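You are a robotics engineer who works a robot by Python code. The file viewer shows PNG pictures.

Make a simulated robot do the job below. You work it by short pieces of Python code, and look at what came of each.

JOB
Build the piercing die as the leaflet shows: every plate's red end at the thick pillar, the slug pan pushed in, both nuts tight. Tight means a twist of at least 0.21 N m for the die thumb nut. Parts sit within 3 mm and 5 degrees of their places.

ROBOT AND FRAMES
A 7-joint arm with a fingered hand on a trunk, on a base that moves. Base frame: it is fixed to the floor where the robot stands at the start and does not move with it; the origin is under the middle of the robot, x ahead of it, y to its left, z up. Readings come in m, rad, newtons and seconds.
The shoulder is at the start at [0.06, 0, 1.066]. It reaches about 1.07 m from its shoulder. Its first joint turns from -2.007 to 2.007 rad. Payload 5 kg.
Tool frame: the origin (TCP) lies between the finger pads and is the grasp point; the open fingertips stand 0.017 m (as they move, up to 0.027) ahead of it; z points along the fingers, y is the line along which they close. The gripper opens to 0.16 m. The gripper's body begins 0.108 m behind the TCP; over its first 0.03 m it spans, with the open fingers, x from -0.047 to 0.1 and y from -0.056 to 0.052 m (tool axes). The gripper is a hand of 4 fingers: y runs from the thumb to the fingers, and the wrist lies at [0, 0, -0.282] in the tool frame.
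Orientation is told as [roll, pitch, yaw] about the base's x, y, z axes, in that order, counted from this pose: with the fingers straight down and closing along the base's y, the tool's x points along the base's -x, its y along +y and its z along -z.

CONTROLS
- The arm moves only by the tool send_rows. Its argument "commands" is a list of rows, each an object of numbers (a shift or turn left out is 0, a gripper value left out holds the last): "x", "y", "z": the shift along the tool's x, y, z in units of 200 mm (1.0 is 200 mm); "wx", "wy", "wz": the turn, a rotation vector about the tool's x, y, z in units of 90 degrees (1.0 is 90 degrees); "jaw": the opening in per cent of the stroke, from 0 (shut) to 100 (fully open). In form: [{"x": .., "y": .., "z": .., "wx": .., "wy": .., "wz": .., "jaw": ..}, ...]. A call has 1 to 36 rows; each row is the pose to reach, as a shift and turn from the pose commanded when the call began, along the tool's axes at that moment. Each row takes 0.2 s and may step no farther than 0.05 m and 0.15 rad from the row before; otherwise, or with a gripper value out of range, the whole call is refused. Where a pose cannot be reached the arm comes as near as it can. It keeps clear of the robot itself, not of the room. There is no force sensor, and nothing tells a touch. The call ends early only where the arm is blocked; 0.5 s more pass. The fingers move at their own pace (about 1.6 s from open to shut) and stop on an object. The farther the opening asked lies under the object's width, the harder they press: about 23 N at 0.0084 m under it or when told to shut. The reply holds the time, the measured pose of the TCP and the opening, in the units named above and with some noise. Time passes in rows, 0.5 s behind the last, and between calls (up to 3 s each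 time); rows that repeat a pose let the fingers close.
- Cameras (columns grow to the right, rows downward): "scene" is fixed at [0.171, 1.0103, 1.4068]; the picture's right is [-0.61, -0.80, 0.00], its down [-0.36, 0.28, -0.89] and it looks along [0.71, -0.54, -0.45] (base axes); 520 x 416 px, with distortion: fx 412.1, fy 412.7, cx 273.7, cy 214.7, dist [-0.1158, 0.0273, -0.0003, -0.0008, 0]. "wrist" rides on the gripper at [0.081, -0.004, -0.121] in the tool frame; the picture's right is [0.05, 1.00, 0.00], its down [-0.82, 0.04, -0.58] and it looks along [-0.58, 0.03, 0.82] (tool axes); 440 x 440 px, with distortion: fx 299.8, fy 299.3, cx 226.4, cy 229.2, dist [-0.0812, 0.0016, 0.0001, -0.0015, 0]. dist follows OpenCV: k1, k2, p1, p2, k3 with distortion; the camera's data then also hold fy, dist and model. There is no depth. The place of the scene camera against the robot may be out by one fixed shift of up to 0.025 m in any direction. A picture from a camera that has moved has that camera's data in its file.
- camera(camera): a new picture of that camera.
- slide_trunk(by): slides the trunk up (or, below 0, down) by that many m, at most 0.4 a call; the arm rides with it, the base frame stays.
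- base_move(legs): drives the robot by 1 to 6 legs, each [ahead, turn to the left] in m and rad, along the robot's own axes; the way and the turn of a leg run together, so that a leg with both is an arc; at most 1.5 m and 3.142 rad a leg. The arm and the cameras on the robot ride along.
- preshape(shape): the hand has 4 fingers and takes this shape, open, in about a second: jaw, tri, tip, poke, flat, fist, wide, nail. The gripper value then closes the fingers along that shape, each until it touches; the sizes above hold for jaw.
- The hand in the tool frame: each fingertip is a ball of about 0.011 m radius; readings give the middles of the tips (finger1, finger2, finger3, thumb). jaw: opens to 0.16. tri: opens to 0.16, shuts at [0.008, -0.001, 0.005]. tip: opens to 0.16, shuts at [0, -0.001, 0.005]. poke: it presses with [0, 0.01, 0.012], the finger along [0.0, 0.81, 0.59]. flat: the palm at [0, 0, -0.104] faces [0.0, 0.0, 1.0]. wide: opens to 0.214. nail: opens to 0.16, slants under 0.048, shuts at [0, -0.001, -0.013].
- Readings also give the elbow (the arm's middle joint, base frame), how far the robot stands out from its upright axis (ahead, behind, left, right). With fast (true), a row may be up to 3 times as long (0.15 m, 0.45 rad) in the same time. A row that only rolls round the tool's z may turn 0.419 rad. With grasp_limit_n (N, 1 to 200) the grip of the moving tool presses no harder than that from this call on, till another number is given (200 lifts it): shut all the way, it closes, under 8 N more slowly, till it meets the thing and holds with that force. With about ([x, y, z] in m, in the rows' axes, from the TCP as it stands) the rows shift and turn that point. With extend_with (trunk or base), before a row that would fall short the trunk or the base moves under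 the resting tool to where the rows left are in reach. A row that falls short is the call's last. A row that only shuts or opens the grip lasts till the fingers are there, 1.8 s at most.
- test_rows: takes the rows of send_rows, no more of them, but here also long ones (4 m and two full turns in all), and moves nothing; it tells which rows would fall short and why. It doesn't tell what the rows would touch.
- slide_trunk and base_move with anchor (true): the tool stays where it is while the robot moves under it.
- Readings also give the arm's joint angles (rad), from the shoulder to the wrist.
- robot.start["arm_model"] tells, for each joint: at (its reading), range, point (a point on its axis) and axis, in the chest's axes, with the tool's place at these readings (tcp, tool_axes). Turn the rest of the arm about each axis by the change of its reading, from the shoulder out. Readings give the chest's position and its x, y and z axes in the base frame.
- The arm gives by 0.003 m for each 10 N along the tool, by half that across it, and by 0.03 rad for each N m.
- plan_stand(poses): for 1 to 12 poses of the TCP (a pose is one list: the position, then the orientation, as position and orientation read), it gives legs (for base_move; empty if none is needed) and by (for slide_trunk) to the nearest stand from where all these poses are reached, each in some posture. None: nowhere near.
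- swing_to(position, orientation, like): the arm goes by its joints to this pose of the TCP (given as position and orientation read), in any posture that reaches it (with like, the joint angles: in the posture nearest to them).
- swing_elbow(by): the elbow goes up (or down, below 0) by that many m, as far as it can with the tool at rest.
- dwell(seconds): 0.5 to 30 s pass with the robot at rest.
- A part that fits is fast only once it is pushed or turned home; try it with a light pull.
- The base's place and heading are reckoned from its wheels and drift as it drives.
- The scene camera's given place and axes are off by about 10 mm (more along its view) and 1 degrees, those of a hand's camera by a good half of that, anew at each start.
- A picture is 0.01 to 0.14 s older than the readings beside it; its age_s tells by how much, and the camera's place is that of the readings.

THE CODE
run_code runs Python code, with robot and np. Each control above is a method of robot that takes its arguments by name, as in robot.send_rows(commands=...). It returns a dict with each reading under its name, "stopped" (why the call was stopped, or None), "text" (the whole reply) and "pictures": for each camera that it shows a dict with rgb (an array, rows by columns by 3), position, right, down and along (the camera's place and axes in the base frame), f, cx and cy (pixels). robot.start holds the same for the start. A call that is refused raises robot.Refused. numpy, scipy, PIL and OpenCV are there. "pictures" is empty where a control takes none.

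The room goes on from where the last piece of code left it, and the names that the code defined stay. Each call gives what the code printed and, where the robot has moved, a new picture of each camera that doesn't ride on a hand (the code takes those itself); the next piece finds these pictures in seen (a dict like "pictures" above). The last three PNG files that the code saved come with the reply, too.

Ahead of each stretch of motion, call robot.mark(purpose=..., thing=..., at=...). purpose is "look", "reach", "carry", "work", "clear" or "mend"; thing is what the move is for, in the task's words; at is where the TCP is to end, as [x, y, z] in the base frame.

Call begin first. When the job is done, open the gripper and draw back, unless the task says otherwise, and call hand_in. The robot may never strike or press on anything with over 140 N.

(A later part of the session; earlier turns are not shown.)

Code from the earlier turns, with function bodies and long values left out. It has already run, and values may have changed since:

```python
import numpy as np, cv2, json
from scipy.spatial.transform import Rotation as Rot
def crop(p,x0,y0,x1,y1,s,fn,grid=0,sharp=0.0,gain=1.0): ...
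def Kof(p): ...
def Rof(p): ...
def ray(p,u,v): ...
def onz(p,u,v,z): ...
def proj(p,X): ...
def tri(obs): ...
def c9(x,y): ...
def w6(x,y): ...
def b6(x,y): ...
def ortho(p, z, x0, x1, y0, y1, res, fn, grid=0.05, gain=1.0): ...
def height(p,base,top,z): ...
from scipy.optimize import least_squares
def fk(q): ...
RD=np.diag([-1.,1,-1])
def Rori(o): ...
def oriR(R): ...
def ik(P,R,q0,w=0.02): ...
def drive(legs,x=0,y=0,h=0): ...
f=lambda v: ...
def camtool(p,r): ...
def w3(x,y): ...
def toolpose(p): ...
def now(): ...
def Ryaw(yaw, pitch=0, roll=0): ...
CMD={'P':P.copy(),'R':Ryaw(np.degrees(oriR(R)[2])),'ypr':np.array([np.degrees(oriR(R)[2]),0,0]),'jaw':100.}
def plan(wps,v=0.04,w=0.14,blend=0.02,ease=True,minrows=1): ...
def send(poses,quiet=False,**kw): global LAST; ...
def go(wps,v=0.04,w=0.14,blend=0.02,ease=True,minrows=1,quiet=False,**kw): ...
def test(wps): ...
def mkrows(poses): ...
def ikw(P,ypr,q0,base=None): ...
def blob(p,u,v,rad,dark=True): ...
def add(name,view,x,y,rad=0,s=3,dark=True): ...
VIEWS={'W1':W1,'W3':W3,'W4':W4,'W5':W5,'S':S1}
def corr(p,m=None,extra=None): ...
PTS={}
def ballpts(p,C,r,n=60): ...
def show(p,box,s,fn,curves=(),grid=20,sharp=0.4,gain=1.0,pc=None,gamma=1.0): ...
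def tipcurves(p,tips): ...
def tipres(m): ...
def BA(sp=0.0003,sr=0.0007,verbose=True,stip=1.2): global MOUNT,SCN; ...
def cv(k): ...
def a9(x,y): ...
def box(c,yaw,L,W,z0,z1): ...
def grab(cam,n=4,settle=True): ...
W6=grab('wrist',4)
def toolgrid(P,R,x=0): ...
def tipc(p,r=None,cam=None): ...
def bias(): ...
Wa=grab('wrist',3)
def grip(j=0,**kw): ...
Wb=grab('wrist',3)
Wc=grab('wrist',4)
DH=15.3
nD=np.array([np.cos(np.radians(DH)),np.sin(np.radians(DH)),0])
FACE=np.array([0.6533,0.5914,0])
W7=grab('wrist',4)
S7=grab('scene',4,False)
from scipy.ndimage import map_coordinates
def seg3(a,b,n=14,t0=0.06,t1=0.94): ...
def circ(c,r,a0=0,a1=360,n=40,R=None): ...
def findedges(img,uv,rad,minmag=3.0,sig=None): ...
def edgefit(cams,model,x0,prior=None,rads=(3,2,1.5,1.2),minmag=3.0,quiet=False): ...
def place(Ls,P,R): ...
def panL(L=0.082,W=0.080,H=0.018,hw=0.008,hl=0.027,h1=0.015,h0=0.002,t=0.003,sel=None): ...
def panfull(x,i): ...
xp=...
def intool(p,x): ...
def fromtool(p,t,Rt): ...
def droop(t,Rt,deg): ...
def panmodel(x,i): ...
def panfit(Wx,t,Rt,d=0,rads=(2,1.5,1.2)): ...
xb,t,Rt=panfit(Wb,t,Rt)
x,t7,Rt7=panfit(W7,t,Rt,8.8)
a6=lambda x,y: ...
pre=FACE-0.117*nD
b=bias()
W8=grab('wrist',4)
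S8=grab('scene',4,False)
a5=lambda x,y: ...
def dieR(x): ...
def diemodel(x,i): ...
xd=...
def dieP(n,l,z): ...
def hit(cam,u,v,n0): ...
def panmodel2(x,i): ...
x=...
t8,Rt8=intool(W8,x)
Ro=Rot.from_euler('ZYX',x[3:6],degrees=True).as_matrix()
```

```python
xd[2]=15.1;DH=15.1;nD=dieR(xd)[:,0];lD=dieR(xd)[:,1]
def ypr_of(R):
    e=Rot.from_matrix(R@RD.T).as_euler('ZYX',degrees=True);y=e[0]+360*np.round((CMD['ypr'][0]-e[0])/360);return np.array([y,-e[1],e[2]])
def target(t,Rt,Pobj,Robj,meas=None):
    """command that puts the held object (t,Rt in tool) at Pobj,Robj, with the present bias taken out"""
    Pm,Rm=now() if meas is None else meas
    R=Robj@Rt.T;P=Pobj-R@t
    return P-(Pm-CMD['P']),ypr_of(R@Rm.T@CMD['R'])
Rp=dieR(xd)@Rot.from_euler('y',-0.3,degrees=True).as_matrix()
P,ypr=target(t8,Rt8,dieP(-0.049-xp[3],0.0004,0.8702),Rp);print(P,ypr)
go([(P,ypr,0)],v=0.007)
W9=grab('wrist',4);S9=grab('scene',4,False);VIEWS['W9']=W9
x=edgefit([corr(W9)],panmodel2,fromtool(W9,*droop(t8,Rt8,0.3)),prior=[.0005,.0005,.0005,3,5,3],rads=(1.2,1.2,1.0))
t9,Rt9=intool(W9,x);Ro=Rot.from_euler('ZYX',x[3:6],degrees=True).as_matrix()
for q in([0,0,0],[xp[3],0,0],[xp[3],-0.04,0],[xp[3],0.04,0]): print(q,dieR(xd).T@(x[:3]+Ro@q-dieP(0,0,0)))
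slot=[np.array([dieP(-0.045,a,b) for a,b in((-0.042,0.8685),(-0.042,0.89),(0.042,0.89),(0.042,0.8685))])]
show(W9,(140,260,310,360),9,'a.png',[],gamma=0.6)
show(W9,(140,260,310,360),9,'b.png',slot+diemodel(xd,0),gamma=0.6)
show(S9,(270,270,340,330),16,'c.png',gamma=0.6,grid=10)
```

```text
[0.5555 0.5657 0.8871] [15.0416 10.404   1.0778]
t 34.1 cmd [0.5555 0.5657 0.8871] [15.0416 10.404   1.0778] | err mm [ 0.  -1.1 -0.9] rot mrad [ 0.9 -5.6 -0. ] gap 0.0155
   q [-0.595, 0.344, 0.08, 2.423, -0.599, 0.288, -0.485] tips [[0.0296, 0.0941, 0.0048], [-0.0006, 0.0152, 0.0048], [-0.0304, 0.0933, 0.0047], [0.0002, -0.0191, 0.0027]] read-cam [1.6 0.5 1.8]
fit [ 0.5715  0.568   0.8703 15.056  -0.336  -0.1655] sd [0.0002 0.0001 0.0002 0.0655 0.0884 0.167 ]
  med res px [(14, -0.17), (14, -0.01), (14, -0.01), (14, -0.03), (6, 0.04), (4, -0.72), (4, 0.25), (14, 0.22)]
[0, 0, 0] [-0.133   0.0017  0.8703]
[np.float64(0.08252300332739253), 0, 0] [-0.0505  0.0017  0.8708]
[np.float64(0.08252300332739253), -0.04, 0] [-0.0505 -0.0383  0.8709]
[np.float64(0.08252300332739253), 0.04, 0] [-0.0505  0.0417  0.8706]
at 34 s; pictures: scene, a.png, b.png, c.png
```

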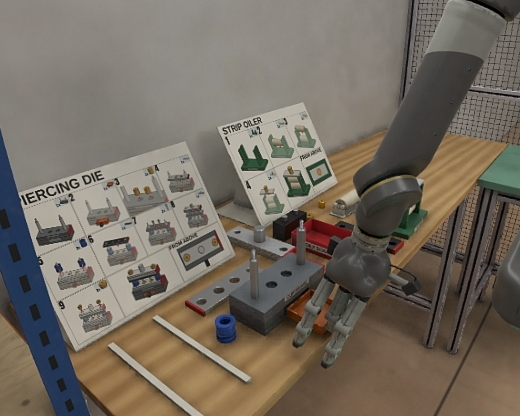

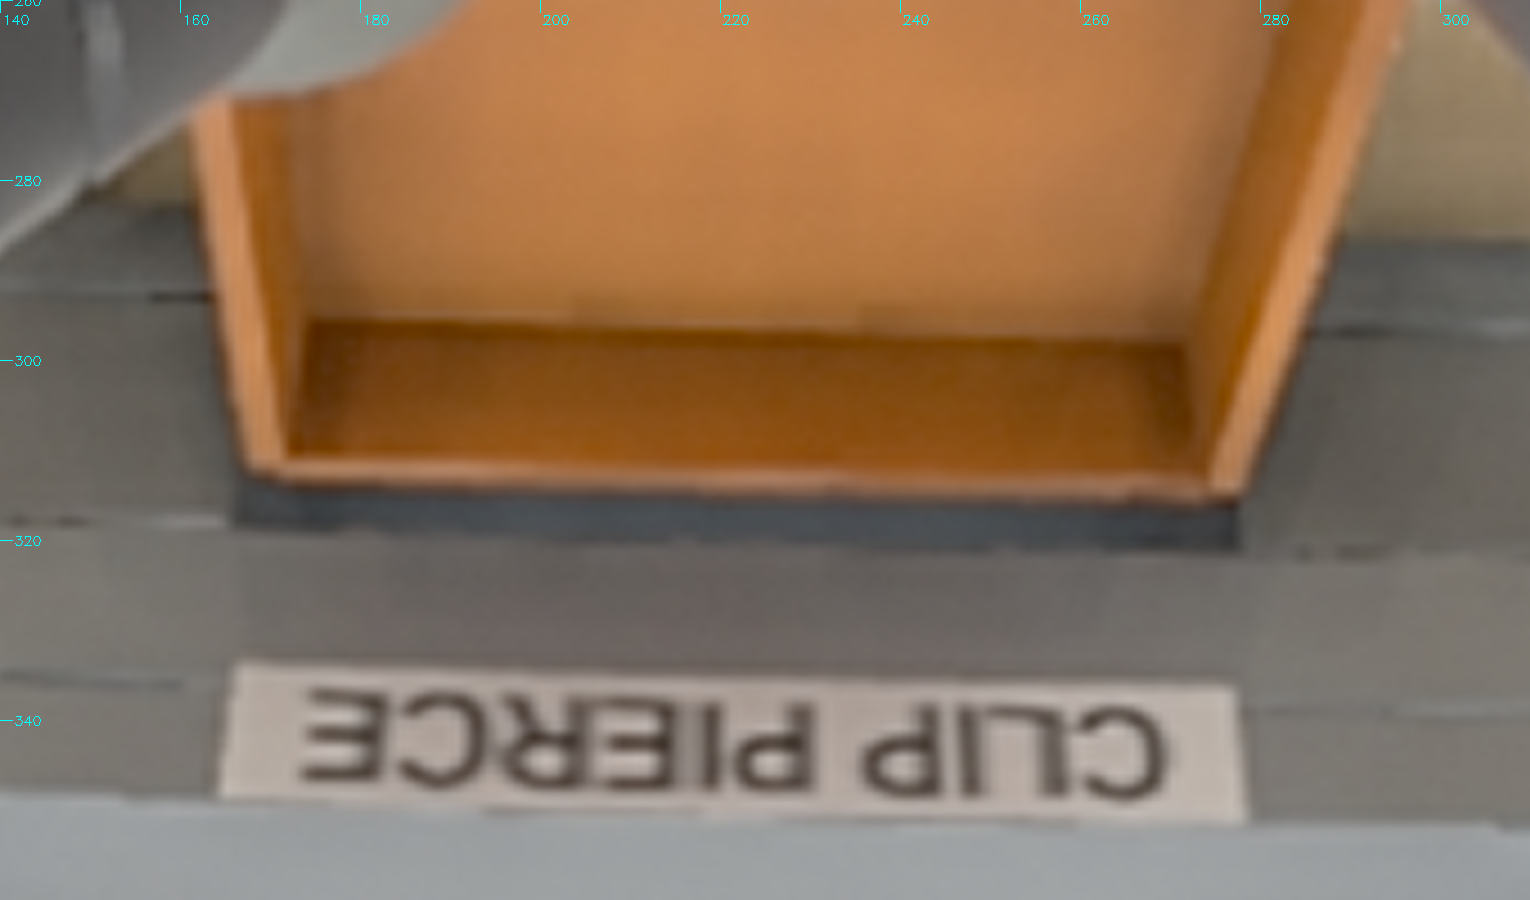

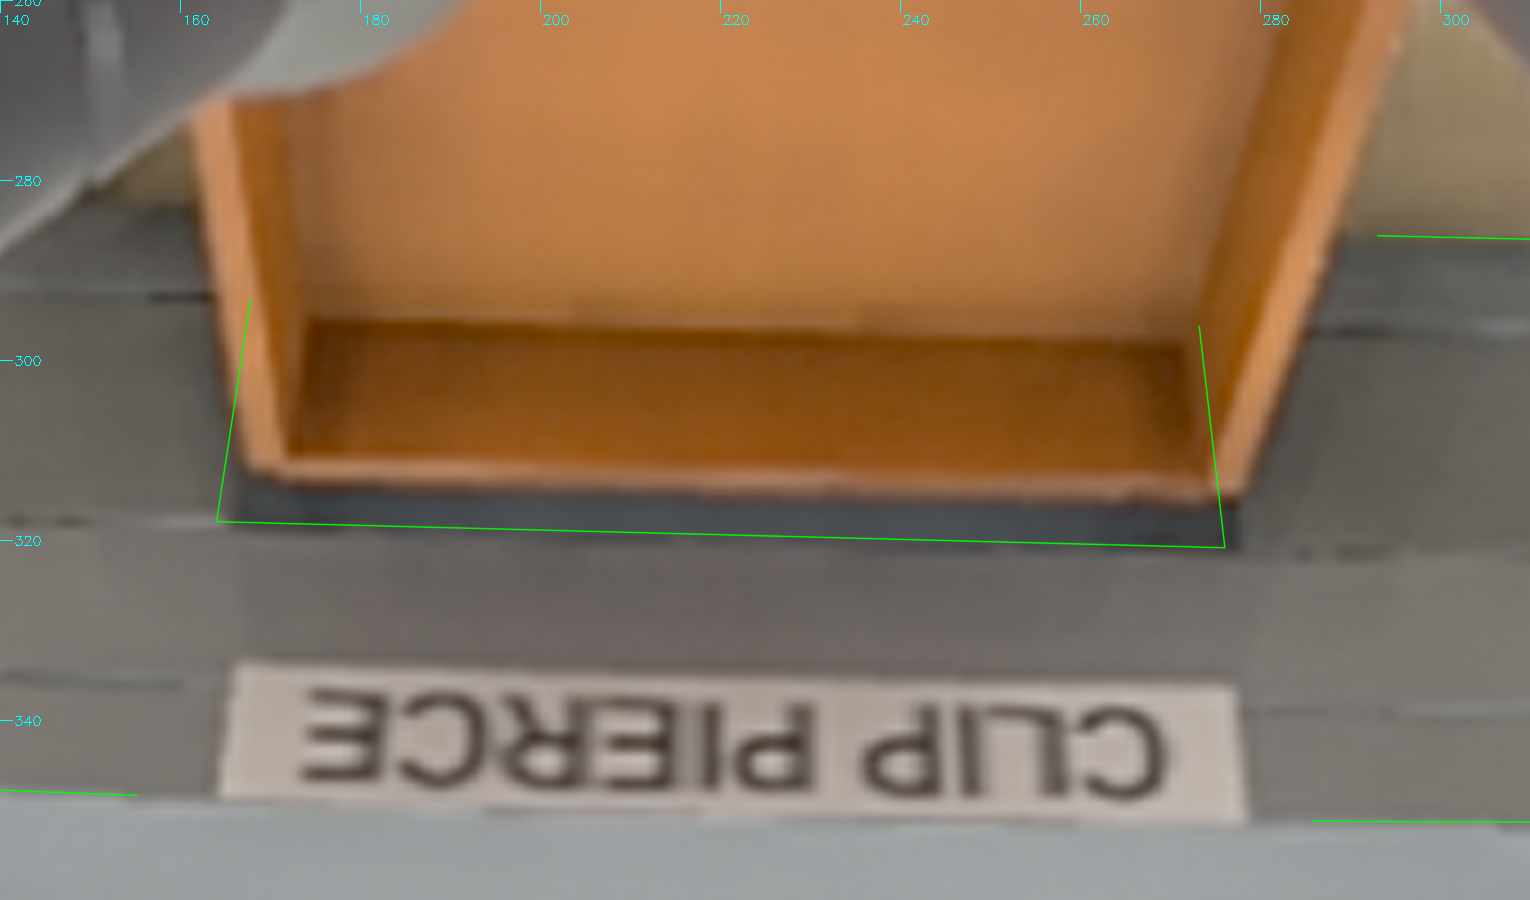

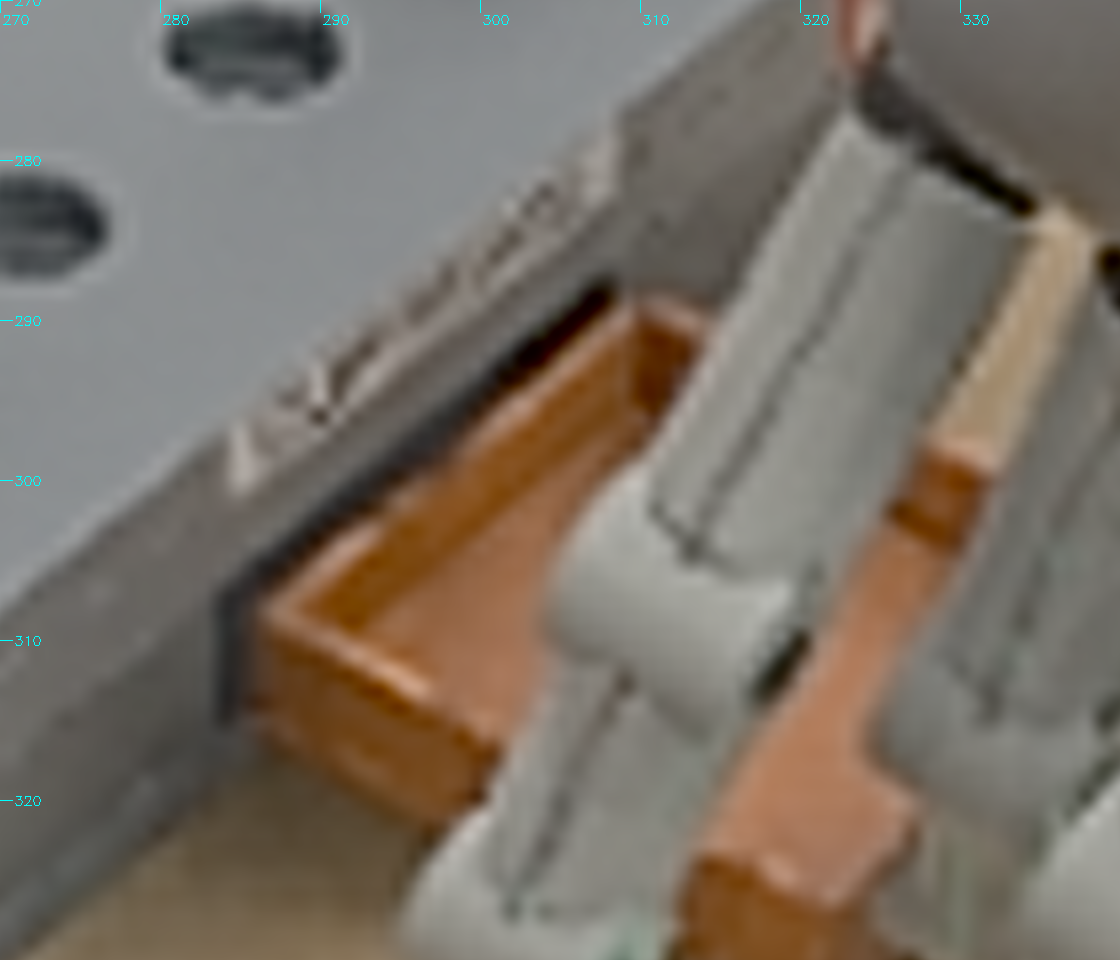

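```python
robot.mark(purpose='carry',thing='slug pan',at=list(CMD['P']+0.053*nD))
go([(CMD['P']+0.012*nD-0.0003*lD,None,0),(CMD['P']+0.053*nD-0.0003*lD,None,0)],v=0.007)
W10=grab('wrist',4);S10=grab('scene',4,False)
show(W10,(100,160,360,420),4,'a.png',diemodel(xd,0),gamma=0.7)
show(S10,(240,240,370,360),9,'b.png',gamma=0.7)
```

```text
t 36.2 cmd [0.6068 0.5792 0.8871] [15.0416 10.404   1.0778] | err mm [ 2.5 -1.  -0.1] rot mrad [ 0.4 -1.5 -0. ] gap 0.0155
   q [-0.452, 0.412, 0.147, 2.293, -0.567, 0.358, -0.649] tips [[0.0296, 0.0941, 0.0048], [-0.0006, 0.0152, 0.0048], [-0.0304, 0.0933, 0.0047], [0.0002, -0.0191, 0.0027]] read-cam [-0.1 -0.4  0.4]
at 36 s; pictures: scene, a.png, b.png
```

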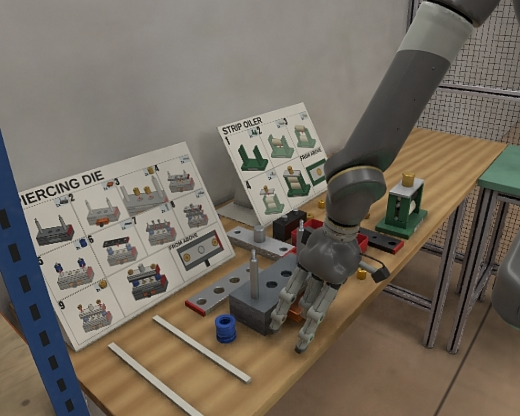

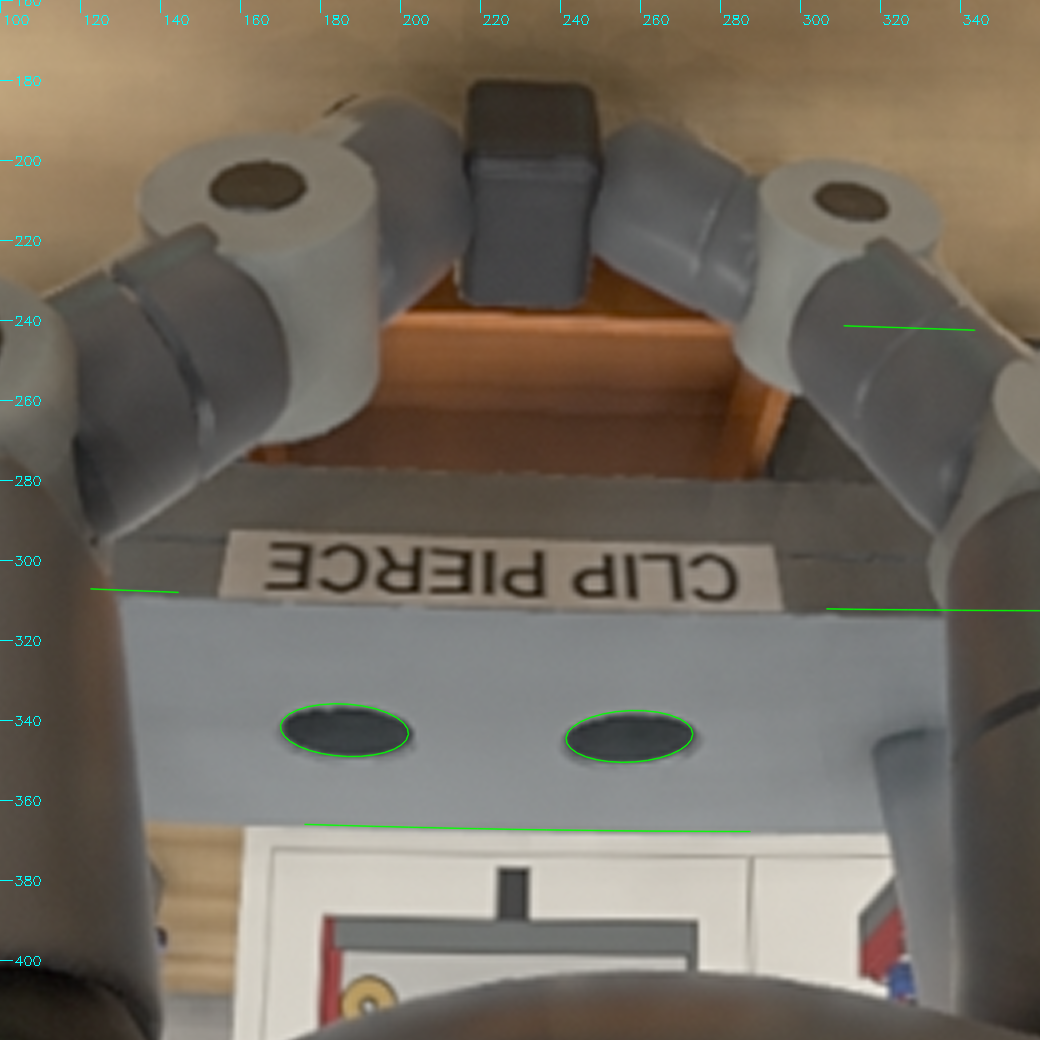

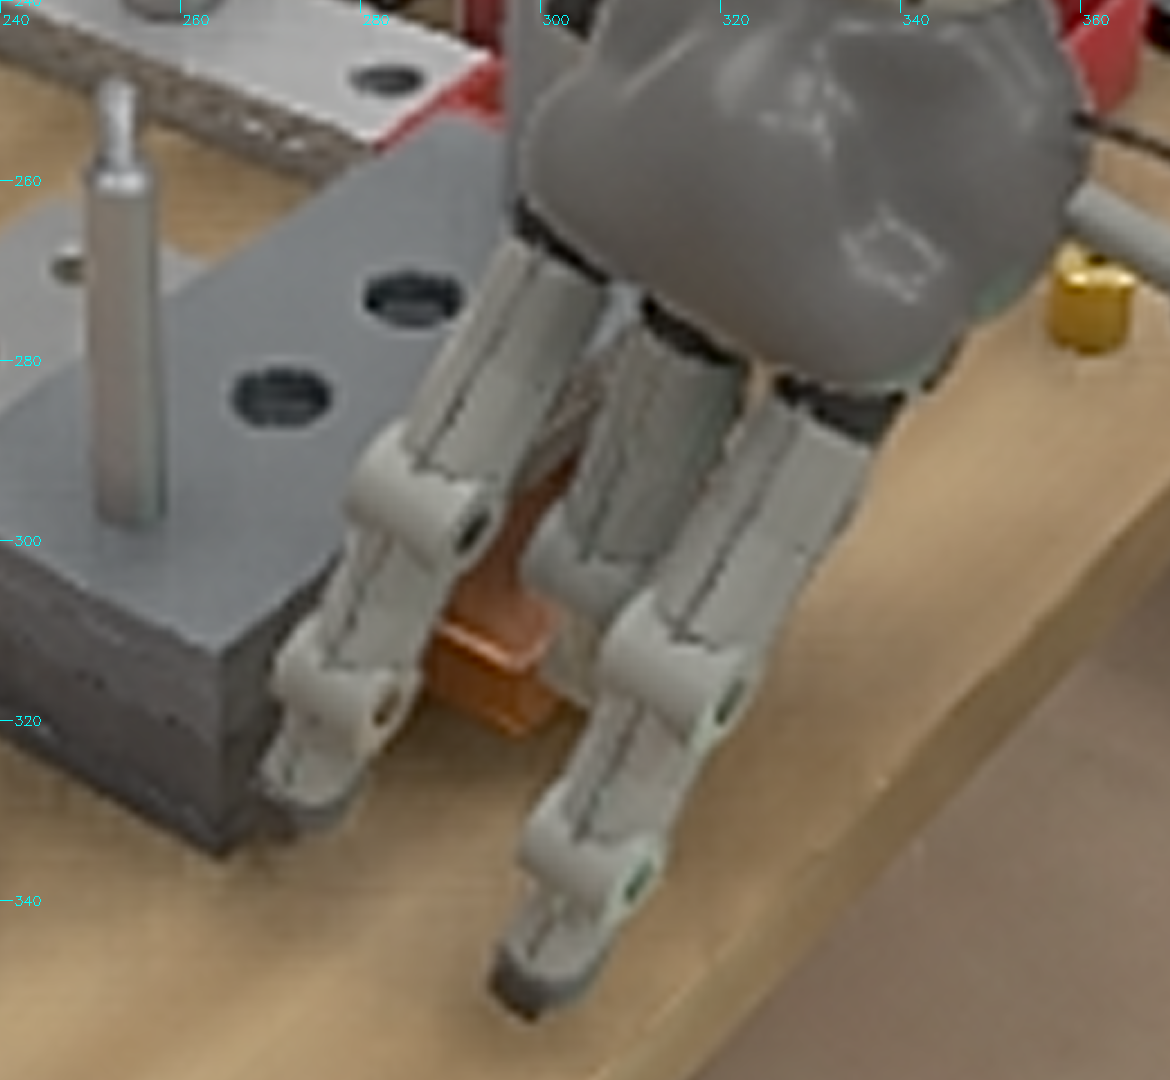

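```python
def todie(P): return dieR(xd).T@(np.array(P)-dieP(0,0,0))
Pm,Rm=now();print(todie(Pm+Rm@[0,0,0.005]))
b=np.array([0.0015,-0.001,-0.0004])
def tipat(n,l,z,ypr): return dieP(n,l,z)-Ryaw(*ypr)@[0,0,0.005]-b
y2=[DH,28,0]
wps=[(tipat(-0.092,0.001,0.880,y2),y2,14),(tipat(-0.0555,0.001,0.8785,y2),y2,14)]
test(wps)
robot.mark(purpose='work',thing='slug pan',at=list(wps[-1][0]))
grip(14)
go(wps[:1],v=0.008,w=0.08)
Wt=grab('wrist',3);St=grab('scene',3,False)
show(Wt,(100,160,360,420),4,'a.png',diemodel(xd,0)+tipc(Wt),gamma=0.7)
show(St,(240,240,400,370),8,'b.png',gamma=0.7)
```

```text
[-0.093   0.0018  0.8821]
every row is in reach
fingertips at the last pose, as now bent (base frame): [[0.596, 0.671, 0.865], [0.642, 0.602, 0.879], [0.647, 0.685, 0.893], [0.65, 0.569, 0.881]]
t 37.3 cmd [0.6068 0.5792 0.8871] [15.0416 10.404   1.0778] | err mm [ 2.5 -1.  -0.3] rot mrad [ 0.4 -1.7 -0. ] gap 0.0196
   q [-0.452, 0.412, 0.145, 2.292, -0.567, 0.356, -0.649] tips [[0.0296, 0.0941, 0.0048], [-0.0003, 0.0179, 0.0058], [-0.0304, 0.0933, 0.0047], [-0.0001, -0.0225, 0.0039]] read-cam [-0.2 -0.4  0.5]
t 39.3 cmd [0.6076 0.5783 0.8848] [15.1 28.   0. ] | err mm [ 0.4 -0.4  1.3] rot mrad [12.1  1.9  3.9] gap 0.0209
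   q [-1.531, 0.592, -0.857, 2.473, -0.663, -0.159, 0.014] tips [[0.0295, 0.0958, 0.0042], [-0.0006, 0.0194, 0.0043], [-0.0304, 0.0933, 0.0047], [-0.0003, -0.0224, 0.0039]] read-cam [ 0.  -1.6 -0.6]
at 39 s; pictures: scene, a.png, b.png
```

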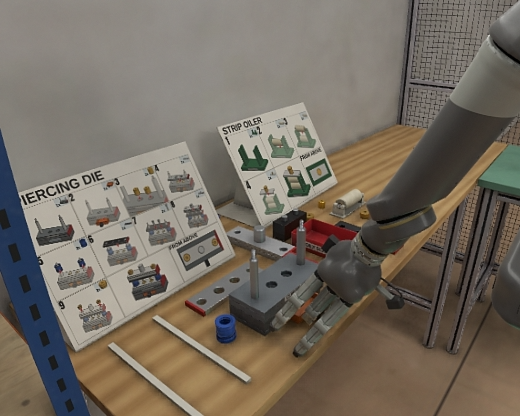

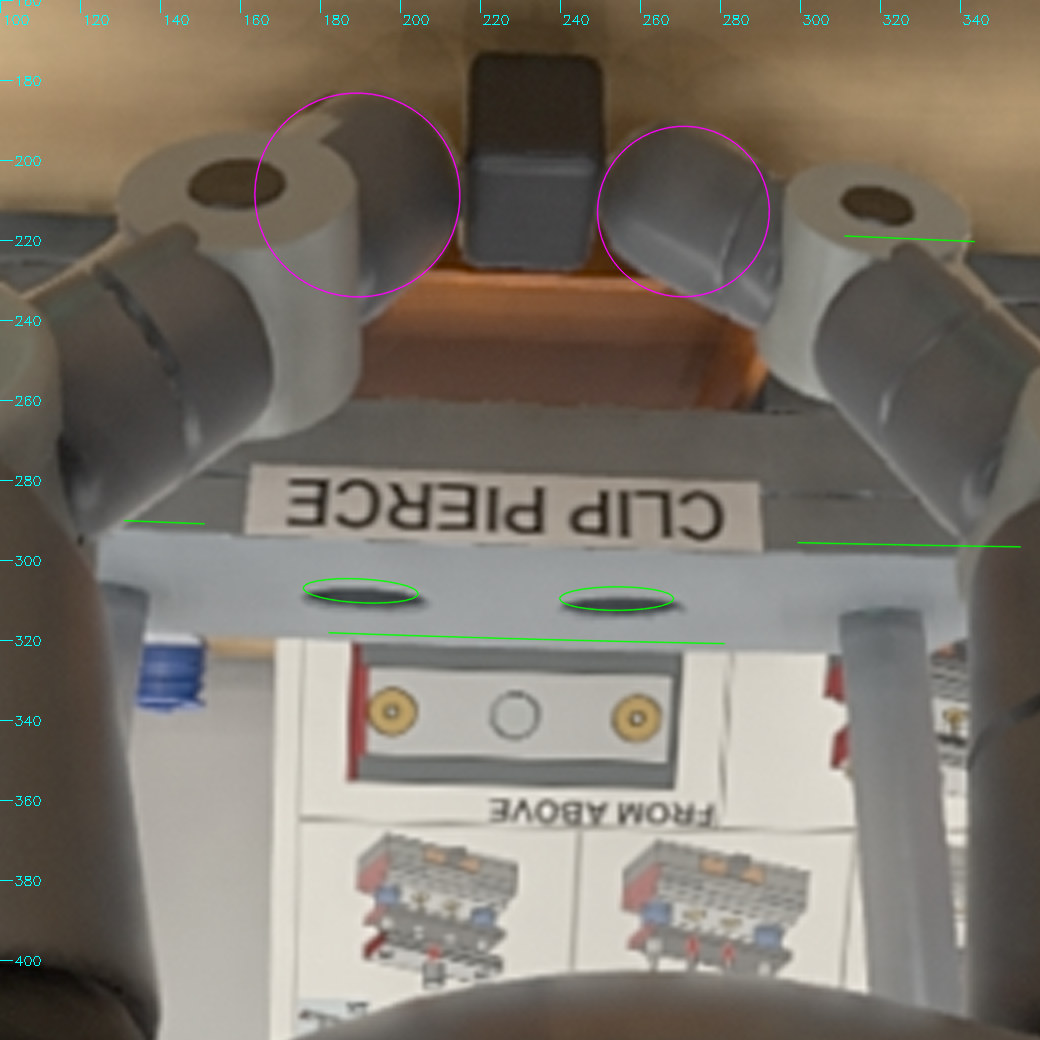

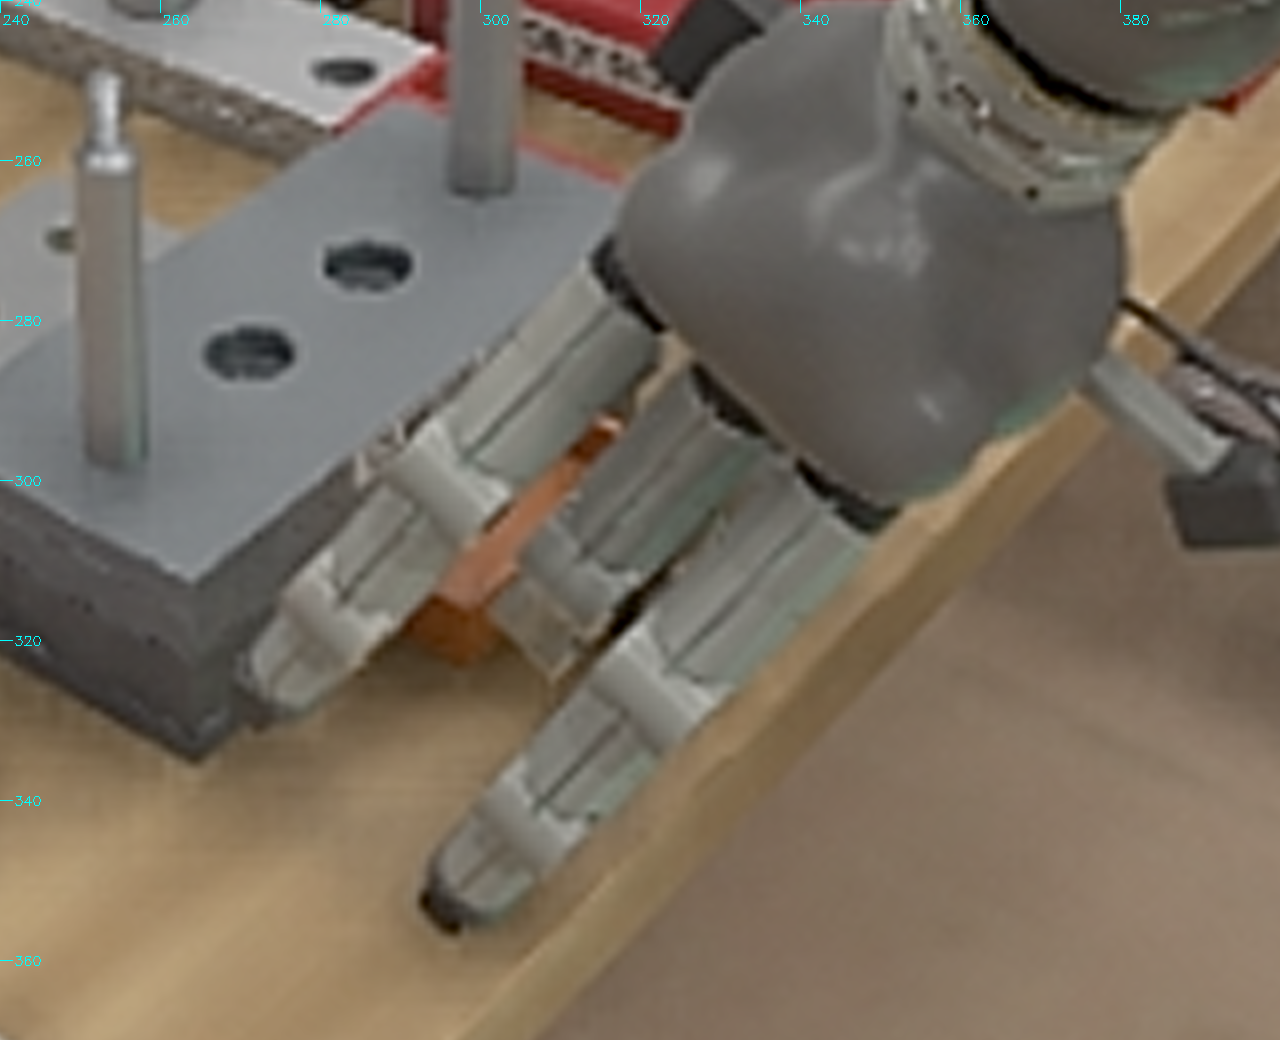

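```python
y3=[DH+9,12,3]
b=np.array([0.001,-0.001,0.0])
robot.mark(purpose='work',thing='slug pan',at=list(tipat(-0.0815,0.0015,0.878,y3)))
go([(tipat(-0.110,0.001,0.882,[DH,19,2]),[DH,19,2],14),(tipat(-0.124,0.001,0.880,[DH+3,13,3]),[DH+3,13,3],14),(tipat(-0.125,0.0015,0.878,y3),y3,3)],v=0.008,w=0.06,blend=0.004)
Wt=grab('wrist',3);St=grab('scene',3,False)
show(Wt,(100,160,360,420),4,'a.png',diemodel(xd,0)+tipc(Wt),gamma=0.7)
show(St,(240,240,400,370),8,'b.png',gamma=0.7)
```

```text
t 41.5 cmd [0.5775 0.5702 0.8829] [24.1 12.   3. ] | err mm [ 1.2 -1.1 -0.7] rot mrad [ 5.3  1.3 -0.6] gap 0.0076
   q [-0.408, 0.377, 0.192, 2.409, -0.661, 0.206, -0.628] tips [[0.0302, 0.1224, -0.0123], [-0.0004, 0.0078, 0.0036], [-0.0296, 0.1221, -0.013], [0.0, -0.014, 0.0027]] read-cam [1.7 0.6 0.2]
at 42 s; pictures: scene, a.png, b.png
```

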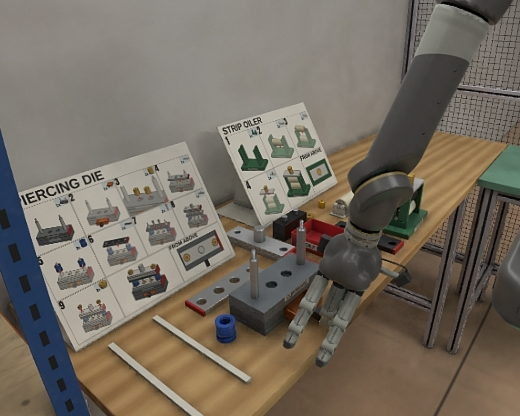

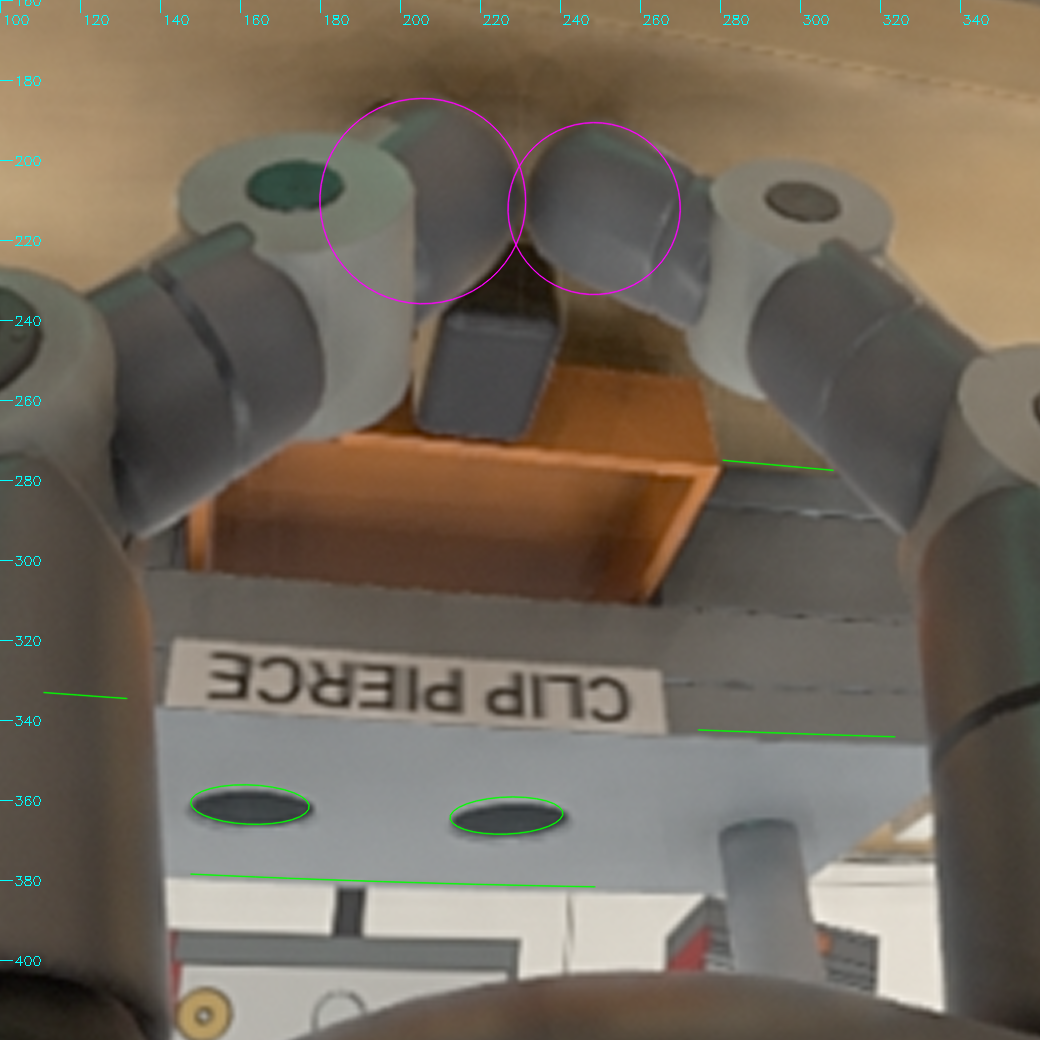

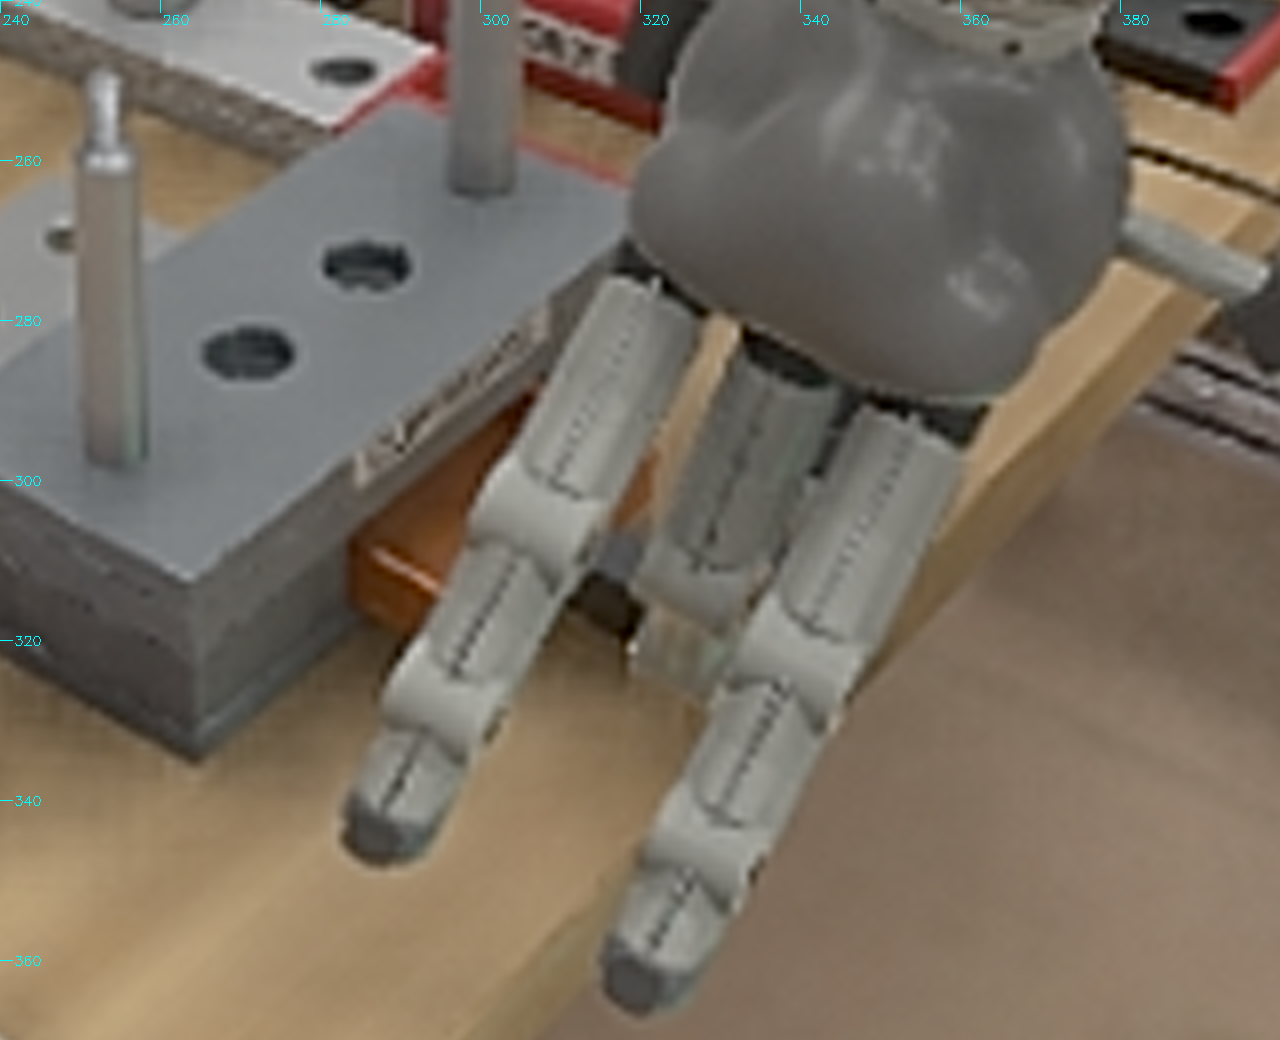

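```python
go([(tipat(-0.0815,0.001,0.8785,y3),y3,3)],v=0.006)
Wt=grab('wrist',4);St=grab('scene',3,False)
Pm,Rm=toolpose(Wt);print(todie(Pm+Rm@[0,0,0.004]))
show(Wt,(130,170,340,360),6,'a.png',diemodel(xd,0),gamma=0.7)
show(St,(240,240,400,370),8,'b.png',gamma=0.7)
```

```text
t 43.8 cmd [0.6196 0.581  0.8834] [24.1 12.   3. ] | err mm [ 1.  -2.3 -0.5] rot mrad [ 2.4  1.4 -3.6] gap 0.0041
   q [-0.281, 0.431, 0.267, 2.307, -0.642, 0.272, -0.754] tips [[0.0304, 0.1244, -0.0148], [-0.0003, 0.0131, 0.0065], [-0.0303, 0.1242, -0.0155], [0.0003, -0.0157, 0.0036]] read-cam [1.  0.4 0.3]
[-0.082  -0.0003  0.8789]
at 44 s; pictures: scene, a.png, b.png
```

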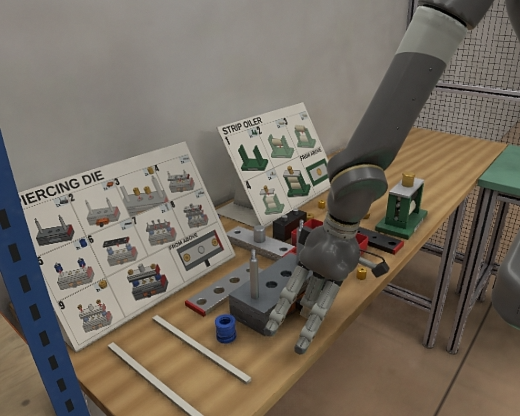

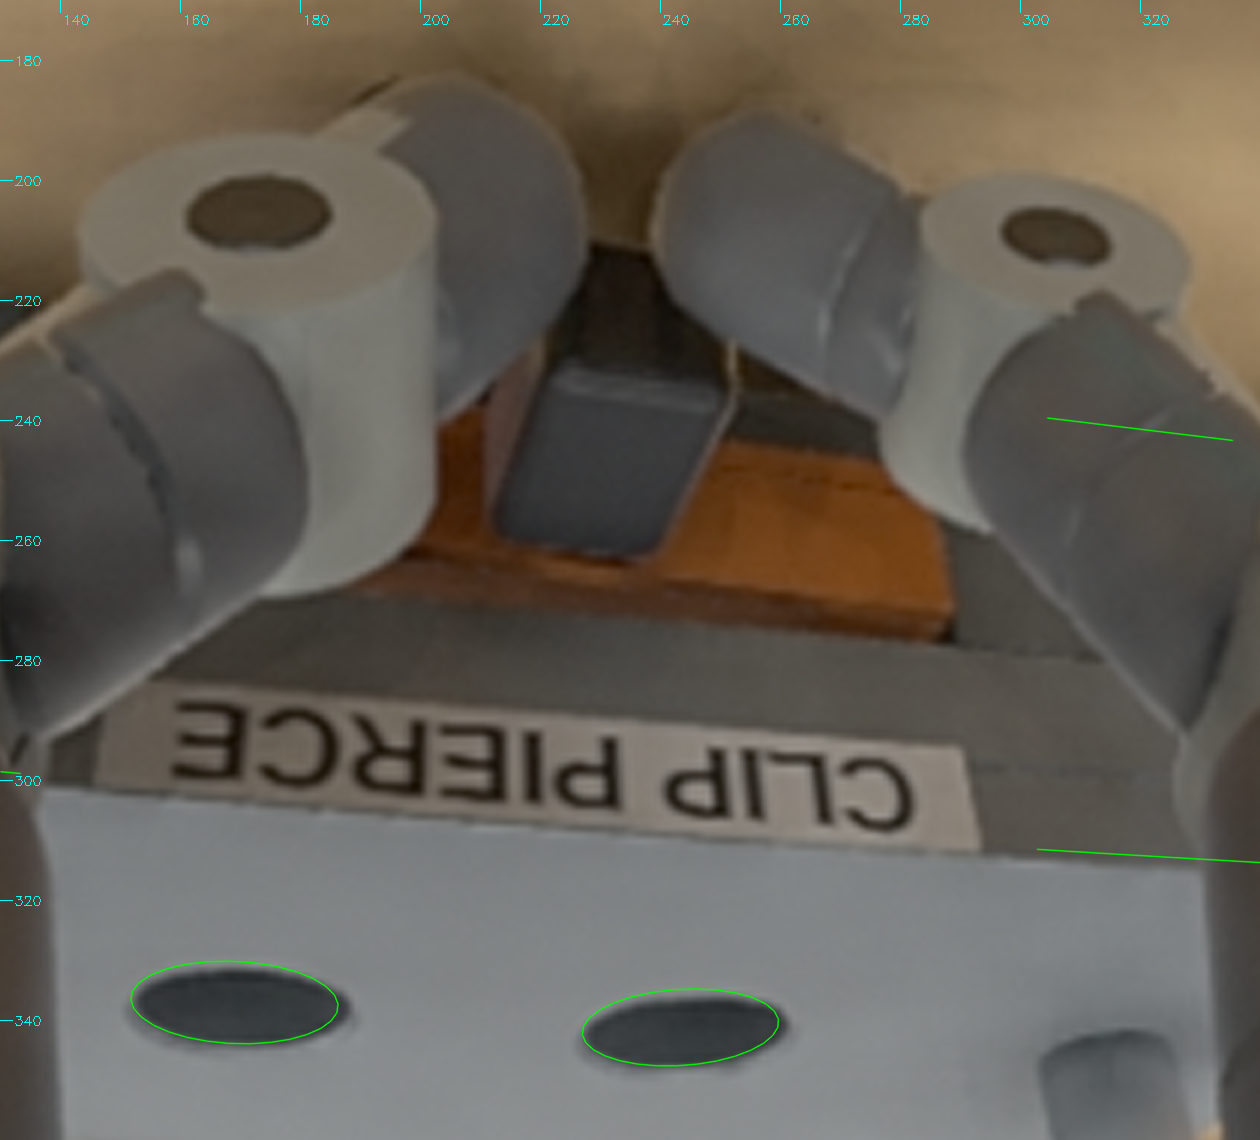

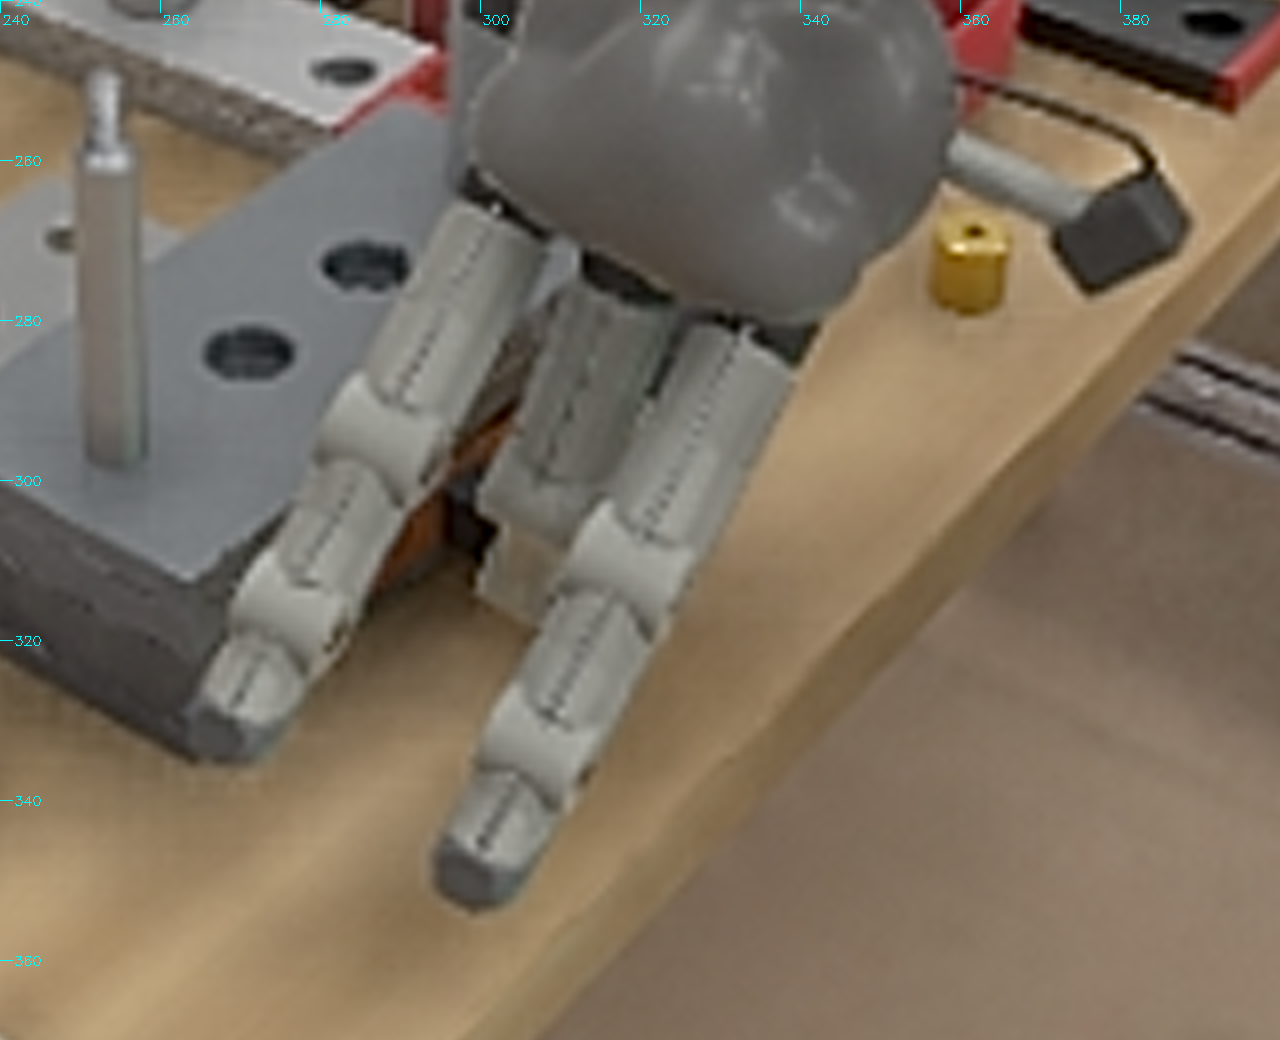

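```python
W11=Wt
xt=edgefit([corr(W11)],lambda x,i:place([seg3([-0.045,-0.04,0.9135],[-0.045,0.045,0.9135]),circ([0,-0.024,0.9135],0.0107,n=30),circ([0,0.024,0.9135],0.0107,n=30),seg3([-0.045,-0.035,0.8902],[-0.045,0.035,0.8902]),seg3([-0.045,0.04,0.9035],[-0.045,0.04,0.912],5)],np.array([x[0],x[1],x[3]]),dieR(x)),[xd[0],xd[1],15.1,0],prior=[.003,.003,.3,.002])
print(todie([xt[0],xt[1],0]))
c=corr(W11);c['position']=c['position']-[xt[0]-xd[0],xt[1]-xd[1],xt[3]]
a6=lambda x,y:(130+x/6,170+y/6)
print('pan bottom edge',todie(onz(c,*a6(800,452),0.8686)),'top edge',todie(onz(c,*a6(800,587),0.8863)),'handle end top',todie(onz(c,*a6(640,385),0.8836)))
# leaflet top view, rectified, from W10 and W9
lb=lambda W,box,fn:show(W,box,12,fn,grid=10,sharp=0.3)
lb(W10,(170,365,290,410),'a.png');lb(W8,(170,375,280,420),'b.png');lb(W7,(180,330,280,395),'c.png')
```

```text
fit [ 0.7029  0.6028 15.5017 -0.0008] sd [0.0002 0.0001 0.1878 0.0001]
  med res px [(14, -0.31), (30, 0.01), (30, -0.02), (13, -0.04), None]
[0.0028 0.0011 0.    ]
pan bottom edge [-0.0477  0.0277  0.8686] top edge [-0.0474  0.0257  0.8863] handle end top [-0.0714  0.0034  0.8836]
at 44 s; pictures: a.png, b.png, c.png
```

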